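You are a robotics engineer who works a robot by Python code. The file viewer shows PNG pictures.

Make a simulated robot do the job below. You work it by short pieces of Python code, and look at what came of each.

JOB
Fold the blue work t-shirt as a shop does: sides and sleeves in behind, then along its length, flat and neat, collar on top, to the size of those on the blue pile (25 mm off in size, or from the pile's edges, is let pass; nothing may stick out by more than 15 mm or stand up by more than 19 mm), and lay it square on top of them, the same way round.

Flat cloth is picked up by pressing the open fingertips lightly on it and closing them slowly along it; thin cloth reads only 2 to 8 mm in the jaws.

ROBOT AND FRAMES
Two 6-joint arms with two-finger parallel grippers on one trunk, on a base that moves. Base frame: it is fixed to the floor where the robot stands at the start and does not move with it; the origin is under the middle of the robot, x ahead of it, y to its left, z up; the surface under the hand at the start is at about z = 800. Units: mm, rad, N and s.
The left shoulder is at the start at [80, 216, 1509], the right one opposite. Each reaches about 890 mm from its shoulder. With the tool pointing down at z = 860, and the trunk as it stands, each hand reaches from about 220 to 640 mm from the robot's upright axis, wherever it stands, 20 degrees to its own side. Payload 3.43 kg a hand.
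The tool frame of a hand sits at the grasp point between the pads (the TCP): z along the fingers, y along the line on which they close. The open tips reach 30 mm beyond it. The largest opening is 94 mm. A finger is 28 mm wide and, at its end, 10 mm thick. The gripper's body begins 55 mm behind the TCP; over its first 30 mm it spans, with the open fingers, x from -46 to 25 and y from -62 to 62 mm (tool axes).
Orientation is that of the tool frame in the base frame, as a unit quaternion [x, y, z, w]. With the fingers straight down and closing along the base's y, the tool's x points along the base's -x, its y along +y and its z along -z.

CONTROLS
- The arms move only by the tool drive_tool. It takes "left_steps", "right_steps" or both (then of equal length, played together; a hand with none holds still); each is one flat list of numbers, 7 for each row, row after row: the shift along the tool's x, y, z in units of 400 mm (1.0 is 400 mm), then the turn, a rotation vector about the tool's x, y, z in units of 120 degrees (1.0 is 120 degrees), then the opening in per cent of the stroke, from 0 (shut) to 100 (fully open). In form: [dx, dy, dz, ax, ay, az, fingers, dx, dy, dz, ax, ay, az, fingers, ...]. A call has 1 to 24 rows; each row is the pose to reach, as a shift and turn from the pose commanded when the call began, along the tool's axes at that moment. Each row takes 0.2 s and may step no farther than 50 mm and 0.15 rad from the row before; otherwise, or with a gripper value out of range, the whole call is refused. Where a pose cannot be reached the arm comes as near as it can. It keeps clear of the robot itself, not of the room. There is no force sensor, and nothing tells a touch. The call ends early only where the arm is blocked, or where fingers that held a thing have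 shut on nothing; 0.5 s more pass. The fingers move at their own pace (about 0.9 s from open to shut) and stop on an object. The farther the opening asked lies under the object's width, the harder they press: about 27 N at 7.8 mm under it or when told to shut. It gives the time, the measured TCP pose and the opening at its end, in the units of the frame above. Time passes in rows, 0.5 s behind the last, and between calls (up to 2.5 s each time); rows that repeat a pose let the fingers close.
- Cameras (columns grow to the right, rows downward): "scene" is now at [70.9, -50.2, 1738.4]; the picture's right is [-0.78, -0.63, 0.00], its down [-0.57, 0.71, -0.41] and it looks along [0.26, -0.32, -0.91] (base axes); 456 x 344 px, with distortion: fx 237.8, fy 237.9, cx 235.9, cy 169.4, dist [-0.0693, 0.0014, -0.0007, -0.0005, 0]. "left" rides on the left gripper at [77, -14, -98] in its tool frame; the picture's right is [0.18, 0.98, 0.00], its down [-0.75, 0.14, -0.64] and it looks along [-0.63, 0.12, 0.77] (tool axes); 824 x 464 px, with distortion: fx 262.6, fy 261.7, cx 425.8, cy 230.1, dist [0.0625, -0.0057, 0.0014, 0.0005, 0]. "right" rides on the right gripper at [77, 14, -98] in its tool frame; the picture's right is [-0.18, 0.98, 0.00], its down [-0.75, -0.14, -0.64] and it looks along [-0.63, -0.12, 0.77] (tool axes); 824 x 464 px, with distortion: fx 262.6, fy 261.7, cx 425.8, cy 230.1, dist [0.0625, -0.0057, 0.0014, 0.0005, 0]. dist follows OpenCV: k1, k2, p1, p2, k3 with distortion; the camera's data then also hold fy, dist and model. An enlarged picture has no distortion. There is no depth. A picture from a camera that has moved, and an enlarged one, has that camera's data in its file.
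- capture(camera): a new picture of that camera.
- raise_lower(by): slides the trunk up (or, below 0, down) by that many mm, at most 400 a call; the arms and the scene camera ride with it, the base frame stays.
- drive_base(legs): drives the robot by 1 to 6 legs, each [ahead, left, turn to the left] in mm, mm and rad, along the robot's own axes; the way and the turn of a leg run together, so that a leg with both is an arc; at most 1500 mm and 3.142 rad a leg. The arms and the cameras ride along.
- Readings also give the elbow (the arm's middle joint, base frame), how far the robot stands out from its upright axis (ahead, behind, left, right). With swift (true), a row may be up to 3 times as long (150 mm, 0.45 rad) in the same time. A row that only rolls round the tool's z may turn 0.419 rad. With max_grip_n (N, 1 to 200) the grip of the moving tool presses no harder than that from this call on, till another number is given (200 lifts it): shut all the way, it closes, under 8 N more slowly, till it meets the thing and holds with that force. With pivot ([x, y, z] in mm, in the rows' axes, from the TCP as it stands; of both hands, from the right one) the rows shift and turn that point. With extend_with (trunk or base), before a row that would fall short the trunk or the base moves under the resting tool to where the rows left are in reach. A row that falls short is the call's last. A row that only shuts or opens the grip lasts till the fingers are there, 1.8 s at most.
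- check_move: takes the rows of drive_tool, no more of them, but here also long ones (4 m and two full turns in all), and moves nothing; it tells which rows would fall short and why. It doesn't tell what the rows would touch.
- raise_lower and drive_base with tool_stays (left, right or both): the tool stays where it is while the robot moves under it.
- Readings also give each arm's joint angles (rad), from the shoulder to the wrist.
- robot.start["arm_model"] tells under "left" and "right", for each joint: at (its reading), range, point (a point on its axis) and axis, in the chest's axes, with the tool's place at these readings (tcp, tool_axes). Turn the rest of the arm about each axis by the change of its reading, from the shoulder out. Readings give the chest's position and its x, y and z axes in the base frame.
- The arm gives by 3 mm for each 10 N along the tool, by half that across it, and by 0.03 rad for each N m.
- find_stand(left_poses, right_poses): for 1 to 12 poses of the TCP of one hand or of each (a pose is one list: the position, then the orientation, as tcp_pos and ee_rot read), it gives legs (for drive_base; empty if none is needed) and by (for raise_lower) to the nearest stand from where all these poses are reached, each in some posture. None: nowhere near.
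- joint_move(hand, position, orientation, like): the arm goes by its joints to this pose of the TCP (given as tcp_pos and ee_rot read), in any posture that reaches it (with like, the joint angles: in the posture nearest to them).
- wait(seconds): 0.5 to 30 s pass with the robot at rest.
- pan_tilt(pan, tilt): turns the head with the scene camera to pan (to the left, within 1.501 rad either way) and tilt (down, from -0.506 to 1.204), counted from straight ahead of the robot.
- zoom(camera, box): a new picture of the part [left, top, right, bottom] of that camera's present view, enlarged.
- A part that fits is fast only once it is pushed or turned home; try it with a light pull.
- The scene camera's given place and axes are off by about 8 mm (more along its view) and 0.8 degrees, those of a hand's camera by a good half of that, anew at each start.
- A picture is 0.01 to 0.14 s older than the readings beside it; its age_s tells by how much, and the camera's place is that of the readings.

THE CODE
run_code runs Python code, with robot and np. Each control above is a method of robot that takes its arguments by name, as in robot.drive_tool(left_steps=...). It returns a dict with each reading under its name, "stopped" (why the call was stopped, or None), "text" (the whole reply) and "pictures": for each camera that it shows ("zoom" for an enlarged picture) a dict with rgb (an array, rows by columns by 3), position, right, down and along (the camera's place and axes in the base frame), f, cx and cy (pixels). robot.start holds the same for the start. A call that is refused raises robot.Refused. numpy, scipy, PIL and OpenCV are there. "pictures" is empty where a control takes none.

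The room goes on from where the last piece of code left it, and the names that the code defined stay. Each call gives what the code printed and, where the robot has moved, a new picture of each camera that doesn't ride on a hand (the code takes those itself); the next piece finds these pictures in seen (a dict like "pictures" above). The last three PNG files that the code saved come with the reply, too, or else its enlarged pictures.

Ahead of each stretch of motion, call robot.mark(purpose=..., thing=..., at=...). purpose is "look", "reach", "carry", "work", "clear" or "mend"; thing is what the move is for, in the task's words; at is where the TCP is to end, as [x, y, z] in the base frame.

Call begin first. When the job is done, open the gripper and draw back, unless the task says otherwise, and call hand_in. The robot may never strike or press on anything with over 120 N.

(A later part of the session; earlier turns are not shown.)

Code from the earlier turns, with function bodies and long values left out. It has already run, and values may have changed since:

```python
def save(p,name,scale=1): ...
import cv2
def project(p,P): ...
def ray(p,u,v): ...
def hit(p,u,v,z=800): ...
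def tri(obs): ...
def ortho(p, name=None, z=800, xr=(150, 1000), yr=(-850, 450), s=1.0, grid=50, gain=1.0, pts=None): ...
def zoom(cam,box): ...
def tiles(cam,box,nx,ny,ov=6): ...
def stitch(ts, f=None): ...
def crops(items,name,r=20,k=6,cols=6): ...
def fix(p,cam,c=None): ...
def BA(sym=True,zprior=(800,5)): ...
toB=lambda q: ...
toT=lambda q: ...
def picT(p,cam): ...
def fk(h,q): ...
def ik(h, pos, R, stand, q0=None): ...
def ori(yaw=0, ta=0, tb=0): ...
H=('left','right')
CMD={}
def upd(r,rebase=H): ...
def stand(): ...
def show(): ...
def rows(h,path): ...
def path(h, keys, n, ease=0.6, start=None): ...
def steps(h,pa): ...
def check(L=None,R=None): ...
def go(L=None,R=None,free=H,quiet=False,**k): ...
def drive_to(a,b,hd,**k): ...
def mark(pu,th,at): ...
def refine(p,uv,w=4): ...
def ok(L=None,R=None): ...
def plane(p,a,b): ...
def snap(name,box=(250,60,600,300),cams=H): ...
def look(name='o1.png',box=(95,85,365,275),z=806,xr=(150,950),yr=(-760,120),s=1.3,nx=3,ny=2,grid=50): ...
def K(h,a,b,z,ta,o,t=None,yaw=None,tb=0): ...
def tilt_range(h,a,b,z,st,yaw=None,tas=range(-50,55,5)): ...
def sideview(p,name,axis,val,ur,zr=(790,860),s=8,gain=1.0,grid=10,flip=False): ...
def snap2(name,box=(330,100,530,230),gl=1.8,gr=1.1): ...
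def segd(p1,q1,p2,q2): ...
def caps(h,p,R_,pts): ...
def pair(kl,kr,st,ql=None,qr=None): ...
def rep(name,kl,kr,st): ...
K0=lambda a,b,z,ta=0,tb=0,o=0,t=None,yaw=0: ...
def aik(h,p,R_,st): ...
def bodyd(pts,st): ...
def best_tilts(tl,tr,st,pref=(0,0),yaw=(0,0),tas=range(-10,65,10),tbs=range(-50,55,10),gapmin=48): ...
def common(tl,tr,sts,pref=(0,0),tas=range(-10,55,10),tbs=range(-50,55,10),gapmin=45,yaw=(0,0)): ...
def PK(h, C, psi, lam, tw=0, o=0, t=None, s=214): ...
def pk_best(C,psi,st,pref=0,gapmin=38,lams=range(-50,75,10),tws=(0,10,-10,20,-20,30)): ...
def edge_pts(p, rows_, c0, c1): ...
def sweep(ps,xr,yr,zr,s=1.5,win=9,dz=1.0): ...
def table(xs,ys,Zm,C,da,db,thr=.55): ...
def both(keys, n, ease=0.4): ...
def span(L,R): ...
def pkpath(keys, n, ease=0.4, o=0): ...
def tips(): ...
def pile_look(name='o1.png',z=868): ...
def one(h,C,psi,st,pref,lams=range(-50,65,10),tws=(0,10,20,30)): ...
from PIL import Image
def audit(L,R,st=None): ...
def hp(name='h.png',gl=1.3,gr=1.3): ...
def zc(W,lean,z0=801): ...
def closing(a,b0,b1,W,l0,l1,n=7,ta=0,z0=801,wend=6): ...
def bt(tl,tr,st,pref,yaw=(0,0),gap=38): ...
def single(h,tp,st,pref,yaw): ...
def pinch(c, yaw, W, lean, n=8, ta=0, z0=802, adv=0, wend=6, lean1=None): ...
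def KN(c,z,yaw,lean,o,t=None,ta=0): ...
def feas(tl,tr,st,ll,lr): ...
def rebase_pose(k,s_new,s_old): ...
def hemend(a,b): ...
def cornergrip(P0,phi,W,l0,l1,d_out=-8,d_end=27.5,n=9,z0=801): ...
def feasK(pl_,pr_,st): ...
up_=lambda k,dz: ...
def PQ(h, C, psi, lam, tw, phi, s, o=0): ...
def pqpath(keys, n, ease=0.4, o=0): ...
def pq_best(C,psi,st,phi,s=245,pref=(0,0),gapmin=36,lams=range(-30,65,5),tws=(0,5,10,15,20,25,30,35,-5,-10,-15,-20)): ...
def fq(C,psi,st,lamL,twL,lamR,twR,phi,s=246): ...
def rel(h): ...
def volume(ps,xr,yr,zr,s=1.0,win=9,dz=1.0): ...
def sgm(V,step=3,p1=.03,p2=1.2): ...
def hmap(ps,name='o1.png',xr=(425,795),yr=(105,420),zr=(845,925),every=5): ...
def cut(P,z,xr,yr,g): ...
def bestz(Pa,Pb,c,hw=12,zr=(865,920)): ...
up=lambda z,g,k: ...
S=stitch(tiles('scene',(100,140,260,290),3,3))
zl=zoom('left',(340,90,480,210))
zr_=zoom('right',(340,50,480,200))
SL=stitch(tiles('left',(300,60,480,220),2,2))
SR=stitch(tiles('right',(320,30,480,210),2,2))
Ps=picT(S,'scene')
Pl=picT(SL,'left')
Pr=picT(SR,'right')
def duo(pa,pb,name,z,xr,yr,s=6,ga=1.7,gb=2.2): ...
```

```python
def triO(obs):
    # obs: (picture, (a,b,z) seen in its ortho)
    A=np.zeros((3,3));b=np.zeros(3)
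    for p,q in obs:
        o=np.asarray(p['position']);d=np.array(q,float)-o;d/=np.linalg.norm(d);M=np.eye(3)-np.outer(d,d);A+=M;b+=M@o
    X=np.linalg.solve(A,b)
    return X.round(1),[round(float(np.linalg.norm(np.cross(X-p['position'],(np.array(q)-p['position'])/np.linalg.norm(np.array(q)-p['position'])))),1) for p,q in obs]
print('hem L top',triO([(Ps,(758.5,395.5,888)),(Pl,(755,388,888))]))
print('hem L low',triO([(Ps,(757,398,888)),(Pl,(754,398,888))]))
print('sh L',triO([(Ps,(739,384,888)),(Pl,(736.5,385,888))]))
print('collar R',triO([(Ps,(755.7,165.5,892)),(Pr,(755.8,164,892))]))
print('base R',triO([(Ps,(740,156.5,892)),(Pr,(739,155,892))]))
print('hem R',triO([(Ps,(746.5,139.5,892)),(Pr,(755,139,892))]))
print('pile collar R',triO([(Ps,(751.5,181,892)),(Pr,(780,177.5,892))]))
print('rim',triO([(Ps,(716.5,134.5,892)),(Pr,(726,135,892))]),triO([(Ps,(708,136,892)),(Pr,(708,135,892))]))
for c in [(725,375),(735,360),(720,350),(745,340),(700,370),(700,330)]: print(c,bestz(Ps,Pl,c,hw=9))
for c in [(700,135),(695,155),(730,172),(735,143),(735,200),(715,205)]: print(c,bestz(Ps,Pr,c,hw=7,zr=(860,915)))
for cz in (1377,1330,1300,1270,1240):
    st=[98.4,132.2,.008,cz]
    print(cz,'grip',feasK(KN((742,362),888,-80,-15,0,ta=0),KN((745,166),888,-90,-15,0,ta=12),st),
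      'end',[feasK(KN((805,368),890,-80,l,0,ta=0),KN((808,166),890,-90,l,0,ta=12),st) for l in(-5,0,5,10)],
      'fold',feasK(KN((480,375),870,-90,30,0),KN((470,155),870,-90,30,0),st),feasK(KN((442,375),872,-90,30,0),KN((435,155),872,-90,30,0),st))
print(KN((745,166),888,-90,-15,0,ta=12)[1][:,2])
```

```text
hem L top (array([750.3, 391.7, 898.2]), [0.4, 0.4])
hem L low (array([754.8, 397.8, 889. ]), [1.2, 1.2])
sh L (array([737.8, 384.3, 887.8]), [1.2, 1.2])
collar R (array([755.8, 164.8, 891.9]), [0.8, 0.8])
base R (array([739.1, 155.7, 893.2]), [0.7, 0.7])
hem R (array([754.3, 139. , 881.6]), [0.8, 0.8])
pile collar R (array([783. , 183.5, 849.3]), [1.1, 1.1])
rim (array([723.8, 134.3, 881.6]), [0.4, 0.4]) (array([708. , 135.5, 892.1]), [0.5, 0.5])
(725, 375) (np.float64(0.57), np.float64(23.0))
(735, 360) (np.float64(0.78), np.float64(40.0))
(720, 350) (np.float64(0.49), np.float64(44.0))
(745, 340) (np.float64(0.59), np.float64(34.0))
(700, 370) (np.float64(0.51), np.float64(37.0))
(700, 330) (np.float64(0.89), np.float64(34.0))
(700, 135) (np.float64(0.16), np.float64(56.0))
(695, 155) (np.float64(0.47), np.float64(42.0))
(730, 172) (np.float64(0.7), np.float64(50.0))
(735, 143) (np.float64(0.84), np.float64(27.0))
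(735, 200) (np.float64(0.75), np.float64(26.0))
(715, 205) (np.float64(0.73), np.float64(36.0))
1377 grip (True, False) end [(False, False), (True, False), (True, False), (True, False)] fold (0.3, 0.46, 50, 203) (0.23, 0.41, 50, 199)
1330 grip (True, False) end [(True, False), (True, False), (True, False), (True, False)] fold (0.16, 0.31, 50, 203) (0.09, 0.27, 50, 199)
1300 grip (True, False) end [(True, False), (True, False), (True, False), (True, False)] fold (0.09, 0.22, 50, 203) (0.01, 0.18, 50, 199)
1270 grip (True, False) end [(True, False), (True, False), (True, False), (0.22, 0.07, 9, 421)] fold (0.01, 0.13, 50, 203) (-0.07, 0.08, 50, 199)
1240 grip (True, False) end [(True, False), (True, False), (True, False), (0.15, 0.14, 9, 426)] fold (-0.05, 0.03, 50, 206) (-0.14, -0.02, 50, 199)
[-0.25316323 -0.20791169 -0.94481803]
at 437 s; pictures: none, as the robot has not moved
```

```python
for cz in (1377,1330,1300,1270):
    st=[98.4,132.2,.008,cz]
    for ta in(-12,-25,-40):
        print(cz,ta,'grip',[feasK(KN((742,362),888,-80,l,0,ta=0),KN((745,166),888,-90,l,0,ta=ta),st) for l in(-20,-15,-10)],
      'end',[feasK(KN((805,368),890,-80,l,0,ta=0),KN((808,166),890,-90,l,0,ta=ta),st) for l in(-5,0,5,10)])
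```

```text
1377 -12 grip [(False, False), (True, False), (True, False)] end [(False, False), (True, False), (True, False), (0.43, 0.11, 56, 411)]
1377 -25 grip [(False, False), (True, False), (0.25, 0.04, 92, 429)] end [(False, False), (True, False), (True, False), (0.43, 0.14, 89, 411)]
1377 -40 grip [(False, False), (True, False), (0.25, 0.04, 131, 429)] end [(False, False), (True, False), (True, False), (0.43, 0.05, 128, 411)]
1330 -12 grip [(False, False), (True, False), (0.1, 0.12, 59, 428)] end [(True, False), (True, False), (0.36, 0.1, 58, 429), (0.38, 0.27, 56, 413)]
1330 -25 grip [(False, False), (0.12, 0.04, 94, 446), (0.1, 0.22, 92, 428)] end [(True, False), (True, False), (0.36, 0.17, 91, 429), (0.38, 0.32, 89, 413)]
1330 -40 grip [(False, False), (0.12, 0.09, 133, 446), (0.1, 0.24, 131, 428)] end [(True, False), (True, False), (0.36, 0.12, 130, 429), (0.38, 0.25, 128, 413)]
1300 -12 grip [(True, False), (True, False), (0.02, 0.21, 59, 430)] end [(True, False), (True, False), (0.27, 0.19, 58, 431), (0.3, 0.36, 56, 416)]
1300 -25 grip [(True, False), (0.02, 0.14, 94, 446), (0.02, 0.27, 92, 430)] end [(True, False), (0.27, 0.09, 94, 448), (0.27, 0.26, 91, 431), (0.3, 0.42, 89, 416)]
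1300 -40 grip [(0.07, 0.05, 135, 465), (0.02, 0.21, 133, 446), (0.02, 0.34, 131, 430)] end [(True, False), (0.27, 0.08, 133, 448), (0.27, 0.23, 130, 431), (0.3, 0.36, 128, 416)]
1270 -12 grip [(True, False), (-0.06, 0.09, 61, 448), (-0.06, 0.16, 59, 434)] end [(True, False), (0.18, 0.08, 61, 450), (0.2, 0.27, 58, 435), (0.22, 0.41, 56, 421)]
1270 -25 grip [(-0.03, 0.04, 96, 464), (-0.06, 0.2, 94, 448), (-0.06, 0.19, 92, 434)] end [(True, False), (0.18, 0.17, 94, 450), (0.2, 0.35, 91, 435), (0.22, 0.45, 89, 421)]
1270 -40 grip [(-0.03, 0.15, 135, 464), (-0.06, 0.26, 133, 448), (-0.06, 0.27, 131, 434)] end [(True, False), (0.18, 0.18, 133, 450), (0.2, 0.32, 130, 435), (0.22, 0.46, 128, 421)]
at 437 s; pictures: none, as the robot has not moved
```

```python
am=robot.start['arm_model']
print([ (j.get('range')) for j in (am['right']['joints'] if 'joints' in am['right'] else [])] or am['right'])
for cz in (1377,1345,1320,1300):
    st=[98.4,132.2,.008,cz]
    for yw in(-128,-140,-150):
        print(cz,yw,'grip',[feasK(KN((742,360),888,-80,-12,0,ta=0),KN((742,168),890,yw,l,0,ta=0),st) for l in(-20,-30)],
      'end',[feasK(KN((802,368),893,-80,-3,0,ta=0),KN((804,166),893,yw,l,0,ta=ta),st) for l,ta in((-20,0),(-20,-10),(-10,-10),(-15,-15))])
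print(KN((804,166),893,-140,-20,0,ta=-10)[1][:,2])
```

```text
{'at': [0.67928, -0.01152, 0.0, 1.92335, -0.00017, -1.91271, -0.68138], 'range': [[-1.8675, 1.8675], [-1.15192, 2.16421], [0.0, 0.0], [0.03491, 2.56563], [-2.86234, 2.86234], [-2.00713, 2.00713], [-3.00197, 3.00197]], 'point': [[79.7, -215.5, 102.1], [79.7, -215.5, 0.2], [78.7, -214.7, -108.5], [105.3, -236.1, -362.6], [189.4, -304.1, -363.5], [347.7, -431.9, -291.2], [347.7, -431.9, -361.2]], 'axis': [[0.0002, -0.0001, -1.0], [-0.6283, -0.778, -0.0001], [0.0, 0.0, 0.0], [-0.6283, -0.778, -0.0001], [0.7331, -0.592, 0.3347], [-0.6283, -0.778, 0.0001], [-0.0005, 0.0003, -1.0]], 'slides': [False, False, False, False, False, False, False], 'tcp': [347.6, -431.9, -496.2], 'tool_axes': [[-1.0, -0.002, 0.0005], [-0.002, 1.0, 0.0003], [-0.0005, 0.0003, -1.0]]}
1377 -128 grip [(True, False), (True, False)] end [(False, False), (False, False), (False, False), (False, False)]
1377 -140 grip [(True, False), (True, False)] end [(False, False), (False, False), (False, False), (False, False)]
1377 -150 grip [(True, False), (True, False)] end [(False, False), (False, False), (False, False), (False, True)]
1345 -128 grip [(True, False), (True, False)] end [(True, False), (True, False), (True, False), (True, False)]
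1345 -140 grip [(True, False), (True, False)] end [(True, False), (True, False), (True, False), (0.1, 0.06, 118, 459)]
1345 -150 grip [(0.15, 0.13, 103, 435), (True, False)] end [(True, False), (True, False), (0.1, 0.07, 104, 459), (0.1, 0.18, 116, 459)]
1320 -128 grip [(True, False), (True, False)] end [(True, False), (True, False), (True, False), (True, False)]
1320 -140 grip [(0.07, 0.09, 98, 435), (True, False)] end [(True, False), (True, False), (0.18, 0.07, 101, 456), (0.18, 0.14, 118, 456)]
1320 -150 grip [(0.07, 0.21, 103, 435), (0.07, 0.07, 117, 435)] end [(True, False), (True, False), (0.18, 0.15, 104, 456), (0.18, 0.27, 116, 456)]
1300 -128 grip [(True, False), (True, False)] end [(True, False), (True, False), (True, False), (0.23, 0.04, 107, 456)]
1300 -140 grip [(0.02, 0.15, 98, 436), (True, False)] end [(True, False), (True, False), (0.23, 0.12, 101, 456), (0.23, 0.2, 118, 456)]
1300 -150 grip [(0.02, 0.24, 103, 436), (0.02, 0.13, 117, 436)] end [(True, False), (0.23, 0.09, 117, 456), (0.23, 0.21, 104, 456), (0.23, 0.33, 116, 456)]
[-0.08348413  0.36964112 -0.92541658]
at 437 s; pictures: none, as the robot has not moved
```

```python
for cz in (1377,1345,1330,1322):
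    st=[98.4,132.2,.008,cz]
    print(cz,[np.round(aik(h,CMD[h][0],CMD[h][1],st)[2],2) for h in H])
st=[98.4,132.2,.008,1322]
for z in (925,915,888):
    print(z,[feasK(KN((745,360),z,-80,ll,0),KN((745,165),z,-145,lr,0),st) for ll,lr in((0,-15),(-5,-20),(-10,-24),(-14,-27))])
```

```text
1377 [array([0.1 , 0.57, 1.4 , 1.84]), array([0.32, 0.6 , 1.33, 1.76])]
1345 [array([0.1 , 0.6 , 1.45, 1.93]), array([0.32, 0.63, 1.39, 1.84])]
1330 [array([0.1 , 0.62, 1.47, 1.96]), array([0.32, 0.65, 1.41, 1.88])]
1322 [array([0.1 , 0.63, 1.48, 1.98]), array([0.32, 0.66, 1.42, 1.9 ])]
925 [(0.03, 0.2, 91, 405), (0.0, 0.21, 101, 419), (-0.01, 0.16, 110, 433), (-0.01, 0.11, 116, 445)]
915 [(0.06, 0.22, 91, 403), (0.03, 0.2, 101, 418), (0.01, 0.13, 110, 432), (0.02, 0.08, 116, 445)]
888 [(0.13, 0.19, 91, 399), (0.1, 0.12, 101, 414), (0.09, 0.05, 110, 430), (True, False)]
at 437 s; pictures: none, as the robot has not moved
```

```python
mark('mend','blue work t-shirt: shoulders, to draw its front out to length',(748,360,918))
r=robot.raise_lower(by=-47,tool_stays='both');upd(r);show()
L=path('left',[KN((744,360),917,-80,-4,32)],5); R=path('right',[KN((745,164),920,-145,-18,32,ta=-3)],5)
if ok(L,R):
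    go(L,R)
    pl,pr=hp('m1.png',1.8,1.1)
    SL=stitch(tiles('left',(300,80,520,240),2,2)); SR=stitch(tiles('right',(320,80,540,240),2,2))
    Pl2=picT(SL,'left');Pr2=picT(SR,'right')
    Image.fromarray(np.clip(SL['rgb']*2.3,0,255).astype(np.uint8)).save('m2.png')
    Image.fromarray(np.clip(SR['rgb']*1.6,0,255).astype(np.uint8)).save('m3.png')
```

```text
left meas [736.1 389.8 979.6] cmd [736.1 389.8 979.6] rot err [0. 0. 0.] zax [ 0.13 -0.09 -0.99] open 24.6 q [0.103, 0.625, 0.0, 1.471, 0.113, -1.969, -1.035]
right meas [726.4 120.6 978.5] cmd [726.4 120.6 978.5] rot err [0. 0. 0.] zax [ 0.14  0.13 -0.98] open 24.4 q [-0.319, 0.653, 0.0, 1.412, 0.084, -1.887, 2.594]
stand [  98.49   132.353    0.008 1327.3  ] t 438.6 stopped None
[('left', 14.1, 0.147), ('right', 16.0, 0.145)] every row is in reach
left meas [745.4 360.3 946.4] cmd [746.1 360.4 946.9] rot err [-0.004  0.002 -0.001] zax [-0.07 -0.02 -1.  ] open 31.3 q [0.017, 0.737, 0.0, 1.162, 0.014, -1.969, -1.417]
right meas [749.  155.8 947.3] cmd [749.  155.5 948.5] rot err [0.003 0.003 0.001] zax [-0.14  0.29 -0.95] open 32.3 q [-0.284, 0.887, 0.0, 0.846, 0.325, -1.775, 2.89]
stand [  98.292  132.322    0.008 1327.4  ] t 440.8 stopped None
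at 441 s; pictures: scene, m1.png, m2.png, m3.png
```

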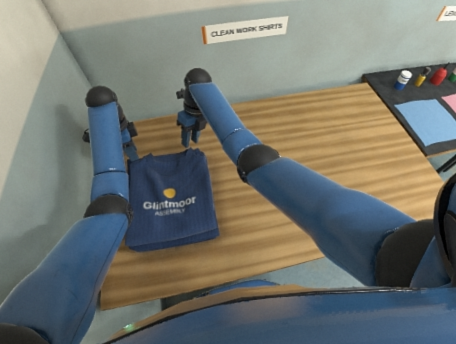

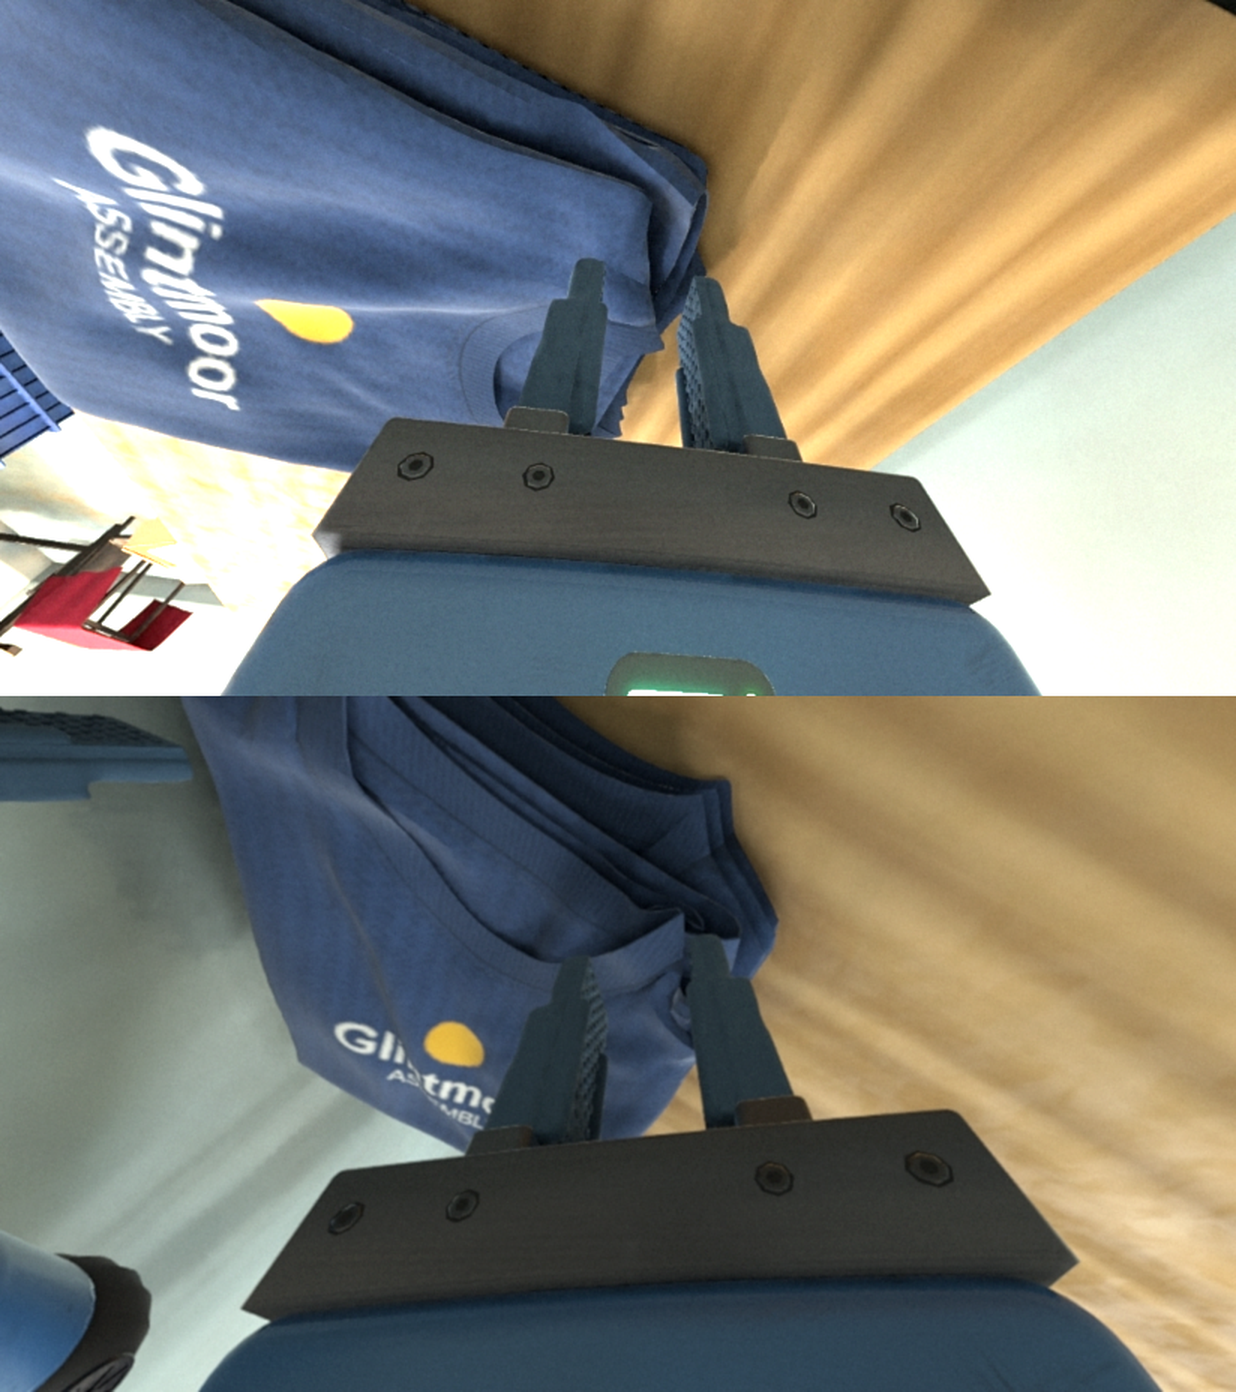

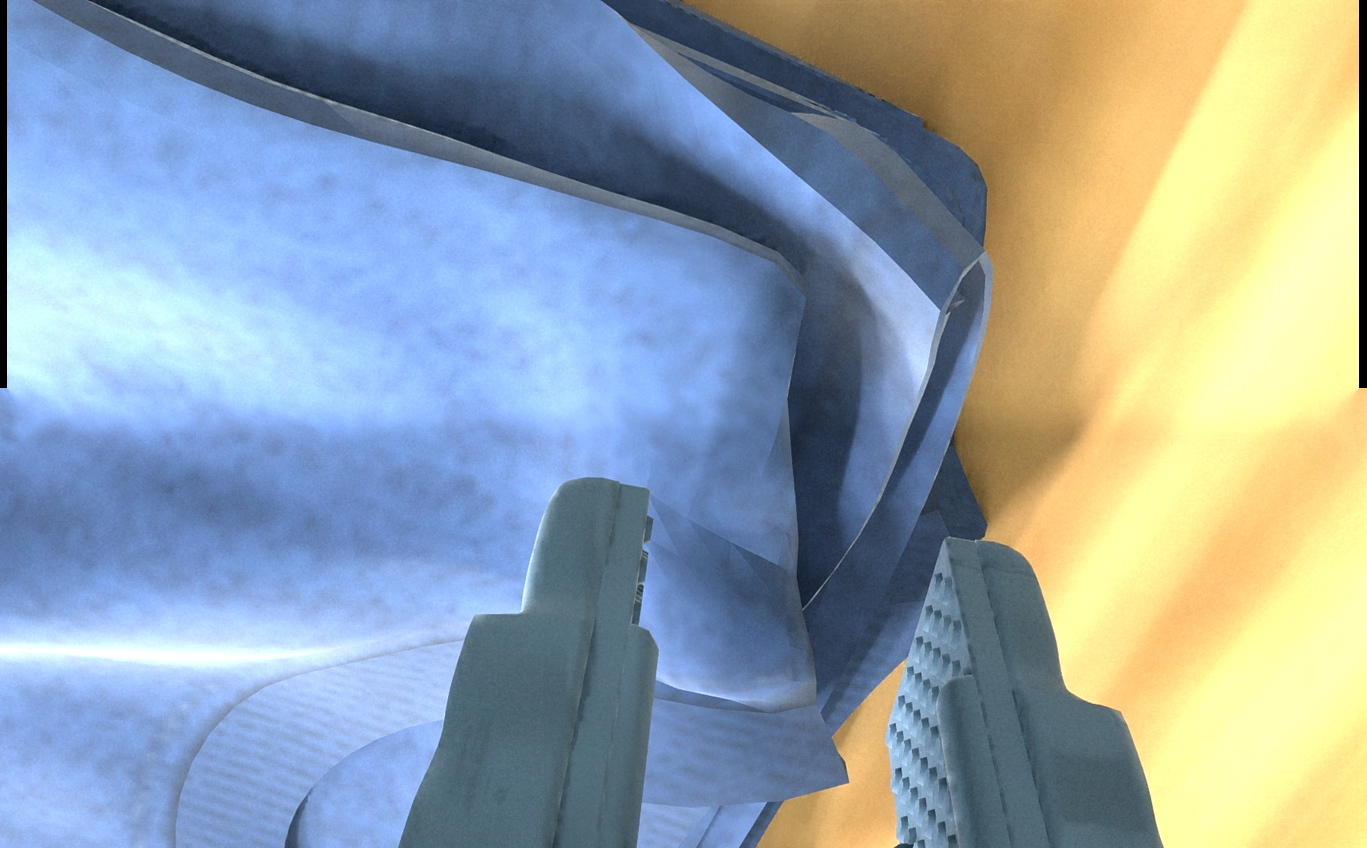

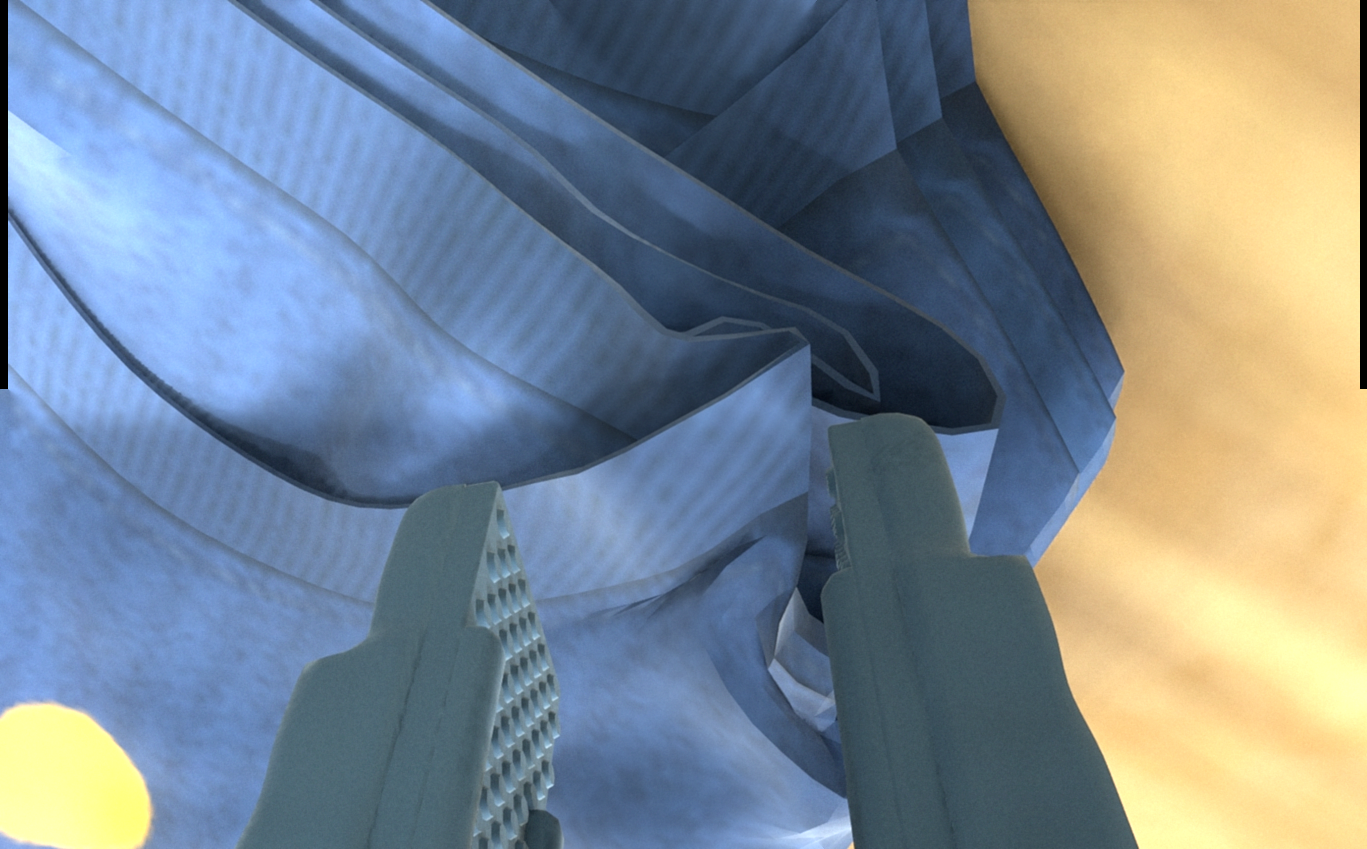

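```python
print(Pl2['position'],Pr2['position'])
def curve3(pa,pix,pb,name,zs=(865,875,885,895),gain=2.2):
    # show the ray of each pixel of pa in pb at the given heights
    im=np.clip(pb['rgb']*gain,0,255).astype(np.uint8).copy()
    cols=[(255,0,0),(255,255,0),(0,255,0),(255,0,255),(255,255,255)]
    for z,c in zip(zs,cols):
        P=np.array([hit(pa,u,v,z) for u,v in pix]);uv=project(pb,P)
        cv2.polylines(im,[np.round(uv).astype(np.int32)],False,c,1)
        for q in uv: cv2.circle(im,tuple(np.round(q).astype(int)),3,c,-1)
    uv=project(pb,np.array([hit(pa,u,v,zs[1]) for u,v in pix])).mean(0).astype(int)
    im=im[max(0,uv[1]-200):uv[1]+200,max(0,uv[0]-250):uv[0]+250]
    Image.fromarray(cv2.resize(im,None,fx=2,fy=2,interpolation=cv2.INTER_CUBIC)).save(name)
hemtop=[(943,312),(925,385),(900,445),(875,510),(845,560),(805,608)]
she=[(805,295),(790,400),(798,570),(803,612),(816,705)]
curve3(Pl2,hemtop,Pl,'m1.png',zs=(868,878,888,898));curve3(Pl2,she,Pl,'m2.png',zs=(868,878,888,898))
for z in (878,888,898): print(z,[hit(Pl2,u,v,z)[:2].round().tolist() for u,v in hemtop],[hit(Pl2,u,v,z)[:2].round().tolist() for u,v in she])
for c in [(725,375),(730,365),(735,360),(720,360),(720,350),(740,345),(700,370),(746,378),(745,385)]: print(c,bestz(Pl2,Pl,c,hw=5))
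for c in [(745,168),(735,172),(725,175),(715,185),(742,185),(738,195),(725,160),(740,143)]: print(c,bestz(Pr2,Pr,c,hw=5,zr=(860,915)))
```

```text
[ 724.88327904  438.57651525 1049.65219394] [ 829.37303345  157.56547683 1039.5372933 ]
878 [[756.0, 386.0], [758.0, 376.0], [758.0, 367.0], [759.0, 356.0], [758.0, 347.0], [755.0, 337.0]] [[738.0, 381.0], [741.0, 367.0], [752.0, 343.0], [755.0, 336.0], [763.0, 321.0]]
888 [[754.0, 389.0], [756.0, 380.0], [756.0, 371.0], [757.0, 361.0], [756.0, 352.0], [754.0, 343.0]] [[737.0, 385.0], [740.0, 371.0], [750.0, 349.0], [753.0, 342.0], [761.0, 328.0]]
898 [[752.0, 392.0], [754.0, 383.0], [754.0, 375.0], [755.0, 366.0], [754.0, 358.0], [752.0, 349.0]] [[737.0, 388.0], [740.0, 376.0], [749.0, 354.0], [752.0, 348.0], [759.0, 335.0]]
(725, 375) (np.float64(0.81), np.float64(19.0))
(730, 365) (np.float64(0.55), np.float64(61.0))
(735, 360) (np.float64(0.79), np.float64(67.0))
(720, 360) (np.float64(0.8), np.float64(13.0))
(720, 350) (np.float64(0.8), np.float64(16.0))
(740, 345) (np.float64(0.84), np.float64(25.0))
(700, 370) (np.float64(0.85), np.float64(33.0))
(746, 378) (np.float64(0.87), np.float64(30.0))
(745, 385) (np.float64(0.88), np.float64(30.0))
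(745, 168) (np.float64(0.96), np.float64(41.0))
(735, 172) (np.float64(0.95), np.float64(43.0))
(725, 175) (np.float64(0.59), np.float64(58.0))
(715, 185) (np.float64(0.79), np.float64(36.0))
(742, 185) (np.float64(0.73), np.float64(42.0))
(738, 195) (np.float64(0.78), np.float64(34.0))
(725, 160) (np.float64(0.9), np.float64(42.0))
(740, 143) (np.float64(0.58), np.float64(15.0))
at 441 s; pictures: m1.png, m2.png
```

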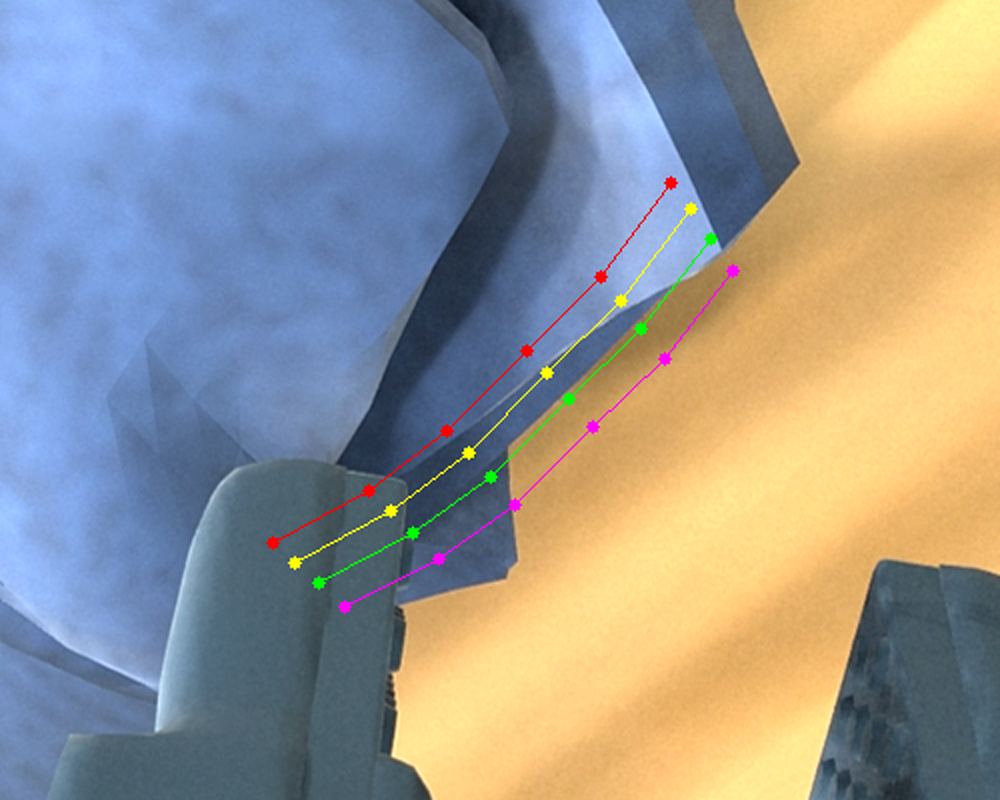

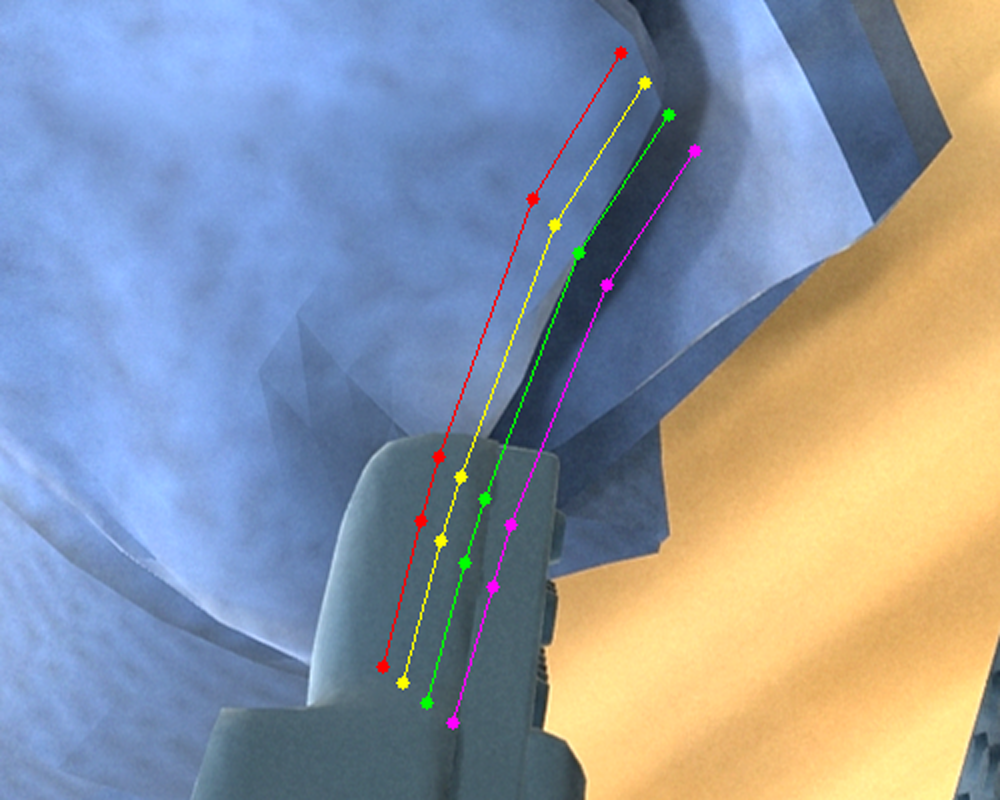

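```python
def nvec(yaw): return np.array([-np.sin(np.radians(yaw)),np.cos(np.radians(yaw))])
def edgegrip(E,yaw,W,lean,ta,z0,out=4.5,adv=-4,rise=2,n=8):
    c=np.array(E,float)+(out-W/2*np.cos(np.radians(lean)))*nvec(yaw)
    s,u,cl=pinch(c,yaw,W,lean,n=n,ta=ta,z0=z0,adv=adv)
    cl=[(p+np.array([0,0,rise*min(1,(i+1)/(n-2))]),R_,o) for i,(p,R_,o) in enumerate(cl)]
    return s,cl
for ll in(-18,-16,-14):
    sL,cL=edgegrip((747,355),-68,32,ll,-8,877.5); 
    for lr in(-26,-23,-20):
        sR,cR=edgegrip((745,159),-146,32,lr,-3,879.5)
        print(ll,lr,feasK(sL,sR,stand()),feasK(cL[-1],cR[-1],stand()))
```

```text
-18 -26 (0.08, 0.17, 103, 456) (0.11, 0.17, 99, 451)
-18 -23 (0.08, 0.22, 97, 456) (0.11, 0.23, 92, 451)
-18 -20 (0.08, 0.27, 90, 456) (0.11, 0.27, 86, 451)
-16 -26 (0.12, 0.17, 102, 446) (0.1, 0.17, 98, 442)
-16 -23 (0.12, 0.22, 96, 446) (0.1, 0.23, 91, 442)
-16 -20 (0.12, 0.27, 89, 446) (0.1, 0.27, 85, 442)
-14 -26 (0.1, 0.17, 101, 438) (0.09, 0.17, 96, 434)
-14 -23 (0.1, 0.22, 95, 438) (0.09, 0.23, 91, 434)
-14 -20 (0.1, 0.27, 89, 438) (0.09, 0.27, 84, 434)
at 441 s; pictures: none, as the robot has not moved
```

```python
sL,cL=edgegrip((747,355),-68,32,-18,-8,877.5); sR,cR=edgegrip((745,159),-146,32,-27,-3,879.5)
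def above(s,dz,dn=0,yaw=0): return (s[0]+np.r_[dn*nvec(yaw),dz],s[1],s[2])
L=path('left',[above(sL,12,2,-68)+(.6,),sL+(1,)],5); R=path('right',[above(sR,12,2,-146)+(.6,),sR+(1,)],5)
mark('mend','blue work t-shirt: grip the shoulders of its front',sL[0])
if ok(L,R):
    go(L,R,free=())
    z0s=snap2('m1.png',box=(330,100,530,230),gl=2.3,gr=1.6)
```

```text
[('left', 10.4, 0.143), ('right', 9.5, 0.066)] every row is in reach
left meas [747.5 350.1 914. ] cmd [747.1 350.6 914.2] rot err [ 0.004 -0.001 -0.004] zax [-0.34  0.02 -0.94] open 31.3 q [-0.012, 0.997, 0.0, 0.52, -0.019, -1.859, -1.21]
right meas [745.9 154.7 917.4] cmd [745.8 154.9 917.1] rot err [-0.002 -0.001  0.003] zax [-0.21  0.4  -0.89] open 32.3 q [-0.241, 0.918, 0.0, 0.653, 0.461, -1.676, 2.831]
stand [  98.407  132.239    0.008 1327.4  ] t 442.3 stopped None
at 442 s; pictures: scene, m1.png
```

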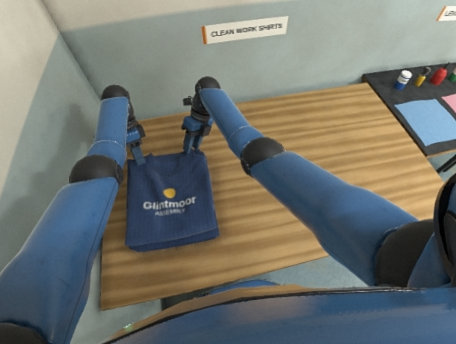

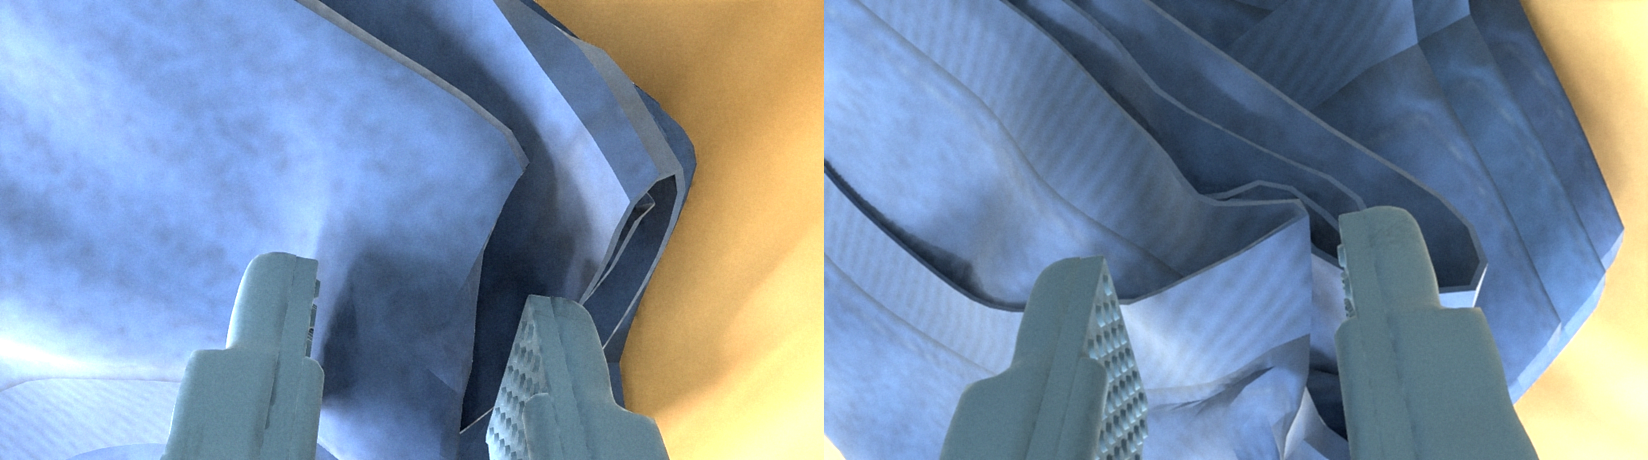

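```python
if ok(cL,cR):
    go(cL,cR,free=())
    z0s=snap2('m1.png',box=(330,100,530,230),gl=2.3,gr=1.6)
```

```text
[('left', 0.7, 0.0), ('right', 0.9, 0.0)] every row is in reach
left meas [743.6 349.8 912. ] cmd [743.4 349.1 912.2] rot err [ 0.003  0.    -0.002] zax [-0.34  0.02 -0.94] open 3.1 q [-0.012, 0.97, 0.0, 0.567, -0.019, -1.88, -1.21]
right meas [743.9 157.8 913.9] cmd [743.6 158.3 913.2] rot err [-0.002 -0.001  0.003] zax [-0.21  0.4  -0.89] open 1.9 q [-0.246, 0.915, 0.0, 0.649, 0.461, -1.667, 2.834]
stand [  98.308  132.223    0.008 1327.4  ] t 455.0 stopped None
at 455 s; pictures: scene, m1.png
```

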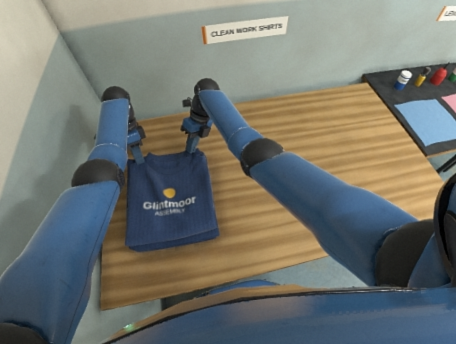

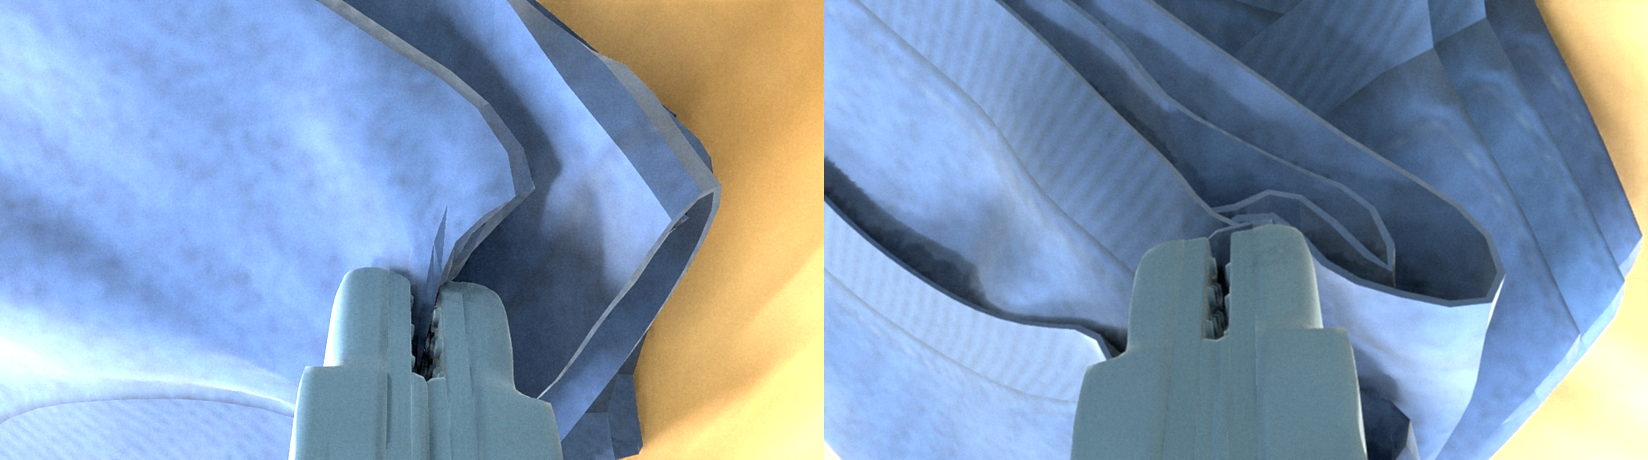

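```python
tL,tR=tips();print(tL.round(1),tR.round(1))
S0=stitch(tiles('scene',(110,130,240,270),3,3))
mark('mend','blue work t-shirt: draw the front out to length',(tL[0]+55,tL[1]+6,925))
L=path('left',[KN(tL[:2]+[8,1],902,-68,-14,0,t=.35,ta=-8),KN(tL[:2]+[38,5],910,-70,-5,0,t=1,ta=-8)],8)
R=path('right',[KN(tR[:2]+[10,0],904,-146,-23,0,t=.35,ta=-6),KN(tR[:2]+[46,-2],912,-146,-17,0,t=1,ta=-14)],8)
print(audit(L,R))
if ok(L,R):
    go(L,R,free=())
    S=stitch(tiles('scene',(110,130,240,270),3,3)); ortho(picT(S,'scene'),'m1.png',z=880,xr=(380,850),yr=(90,450),s=2.2,grid=25,gain=1.4)
    pl,pr=hp('m2.png',1.8,1.1)
```

```text
[733.4 349.5 884. ] [737.3 170.4 886.6]
[(np.float64(0.11), np.float64(0.19), 100), (np.float64(0.08), np.float64(0.23), 99), (np.float64(0.07), np.float64(0.29), 97), (np.float64(0.07), np.float64(0.32), 96), (np.float64(0.09), np.float64(0.35), 94), (np.float64(0.12), np.float64(0.38), 93), (np.float64(0.14), np.float64(0.38), 92), (np.float64(0.15), np.float64(0.38), 92)]
[('left', 8.0, 0.048), ('right', 8.9, 0.052)] every row is in reach
left meas [775.3 351.1 939.6] cmd [775.2 351.4 939.6] rot err [ 0.004 -0.005 -0.007] zax [-0.12  0.11 -0.99] open 2.9 q [-0.04, 0.89, 0.0, 0.84, -0.108, -1.855, -1.225]
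right meas [782.7 156.8 940.4] cmd [782.  157.3 939.8] rot err [-0.002 -0.002 -0.003] zax [ 0.05  0.37 -0.93] open 1.9 q [-0.262, 0.848, 0.0, 0.887, 0.349, -1.583, 2.889]
stand [  98.292  132.322    0.008 1327.4  ] t 457.5 stopped None
at 460 s; pictures: scene, m1.png, m2.png
```

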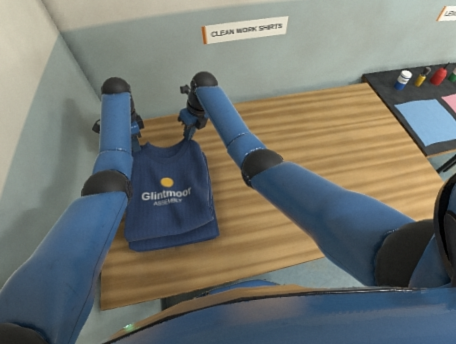

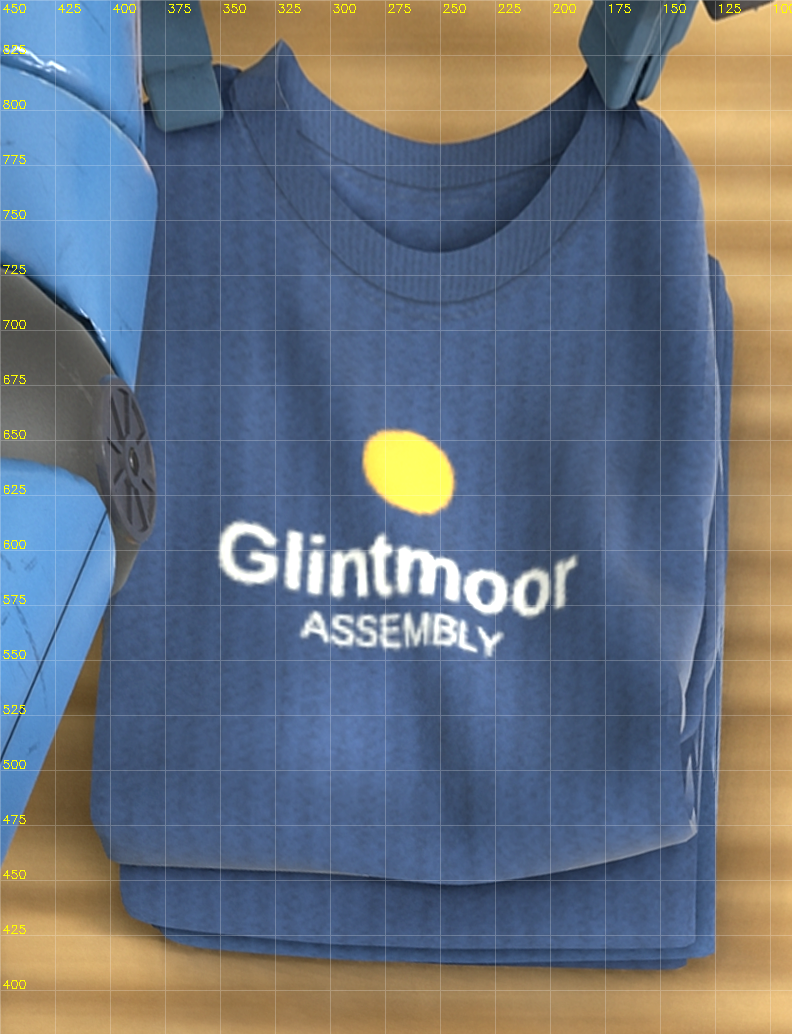

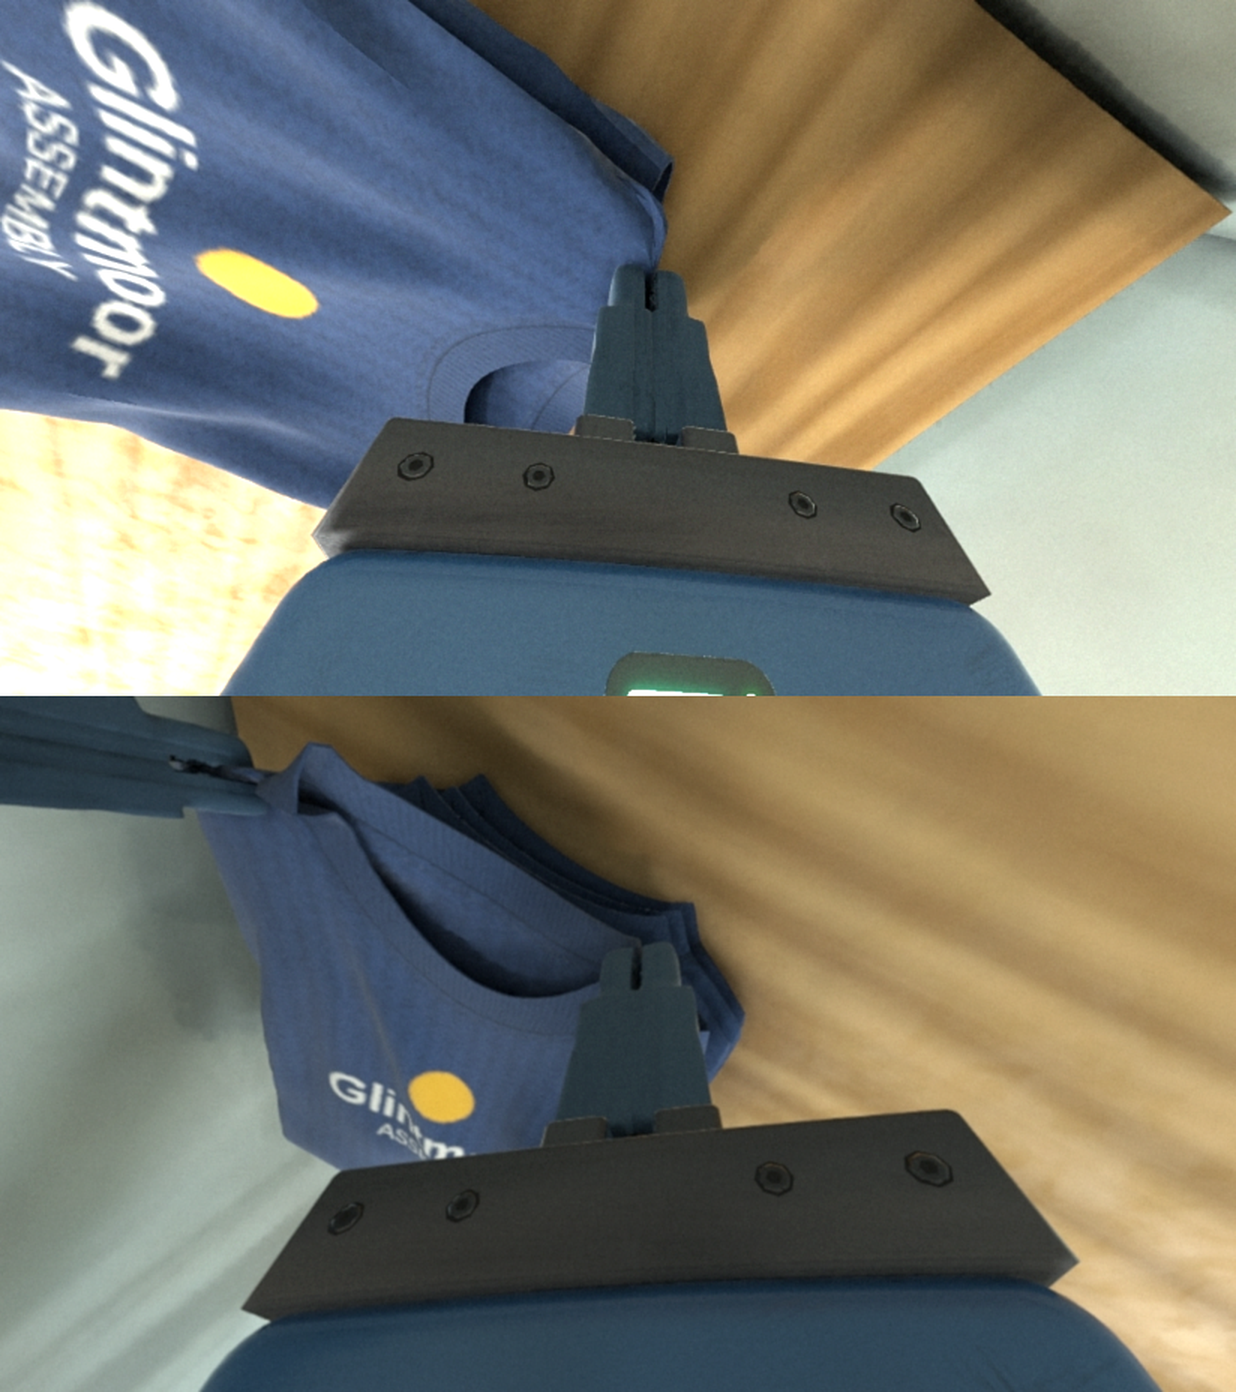

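```python
Ps=picT(S,'scene')
ortho(Ps,'m1.png',z=880,xr=(420,680),yr=(105,300),s=4.5,grid=20,gain=1.7)
SL=stitch(tiles('left',(0,0,450,350),3,3)); SR=stitch(tiles('right',(150,20,520,320),3,3))
Pl=picT(SL,'left');Pr=picT(SR,'right')
Image.fromarray(np.clip(SR['rgb']*1.7,0,255).astype(np.uint8)).save('m2.png')
x3,y3,Z,Cf=hmap([Ps,Pl,Pr],'m3.png',xr=(440,800),yr=(105,420))
```

```text
414  399  384  369  354  339  324  309  294  279  264  249  234  219  204  189  174  159  144  129  114
 794    .    .    .   24   29   64   36   17   31   61   -3   15   62   62   57   -4    2   33   27   -4   -5
 779    .    .   32   30   32   65   29   53   61   62   72   56   57   70   60   58   18   32   25   -1   -2
 764   -7   -7   33   32   58   55   53   44   40   34   31   30   61   58   53   54   22   34   27   27   19
 749   -6    4   11   16   58   54   53    .   46   40   38   25   25   28   52   52   27   33   33    .   -1
 734   17   23   58   51   56   53   50   49   45   44   43   34   40   45   47   60    6    2   33   -1   -3
 719   -7    3   53   55   54   51   49   46   45   43   42   42   43   19   17   55   29   30   23   18   17
 704   -4   -5    9   54   52   50   46   46   42   38   40   44   36   15   17   44    4   47   41   38   -4
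 689   18   -7    8   52   17   15   44   54   42   38   35   36   34   35   16   36   41   41   45   34   -7
 674   31   31    6   35   33   59   42   55   45   38   35   33   32   23    5   27   38   40   36   10   -4
 659   26   38    2   -4   47   58   32   54   64   33   34   33   32   32   -6   60   38   31   46   -1   -1
 644   36   37   16   35   47   45   27   54   63   72   39   35   22   12   40   59   40   22    8   -1    0
 629   33   34   -5   -7   45   45   25   36   51   46   72   33   22   12   11    9   69   25   -3   10   -2
 614   16   38   15   30    7   45   23   -7   72   47   47    9   24   14   13   14   49   44   50   45   38
 599   12   11   15   30   30   26   24   -6   71   71   47   10   23   23    6   -1   68   47   50   45   49
 584   34   21   15   42   41   45   31   37   36   44   45   44   36   35   37   -3   56   -1   50   40   48
 569   16   16   16   41   37   21   20   31   37   40   45   46   37   36   39   -4   58   49   62   38   44
 554   43   43    .   44   41   23   21   24   23   25   23   30   30    2    5   12   55   53    .   40   47
 539   36   -7   27   42   41   41   41   28   20   23   21   11    2    3    1    3    3   12   11   31   27
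 524   15   11   28   25    1    1    3   -5   -7    2   18   10   14   -7   -6   -1   -5   -4   -1   -6   10
 509   55   12   25   24    2    0    1    2   -2    1    1    0   -1    5    3    5   -3   -6   11   -7   11
 494   65   54   52   24   42   20    1   -3   -2    .    .   -6    .   -2   -5   -3   -5   -5    1    .   10
 479   68   13   11   24   21   19    0   -5   -4    .    0    .    .    .   -7    .    .   -7   -7   -6    .
 464   36   21   31   31   24   -4   -4   -4    .   -6    .    .    .    .    .    .    .    .    .    .    .
 449   13    8    4   35   14   14   -4    .   -4    .    .    .    .    .    .    .    .    .    .    .    .
at 460 s; pictures: m1.png, m2.png, m3.png
```

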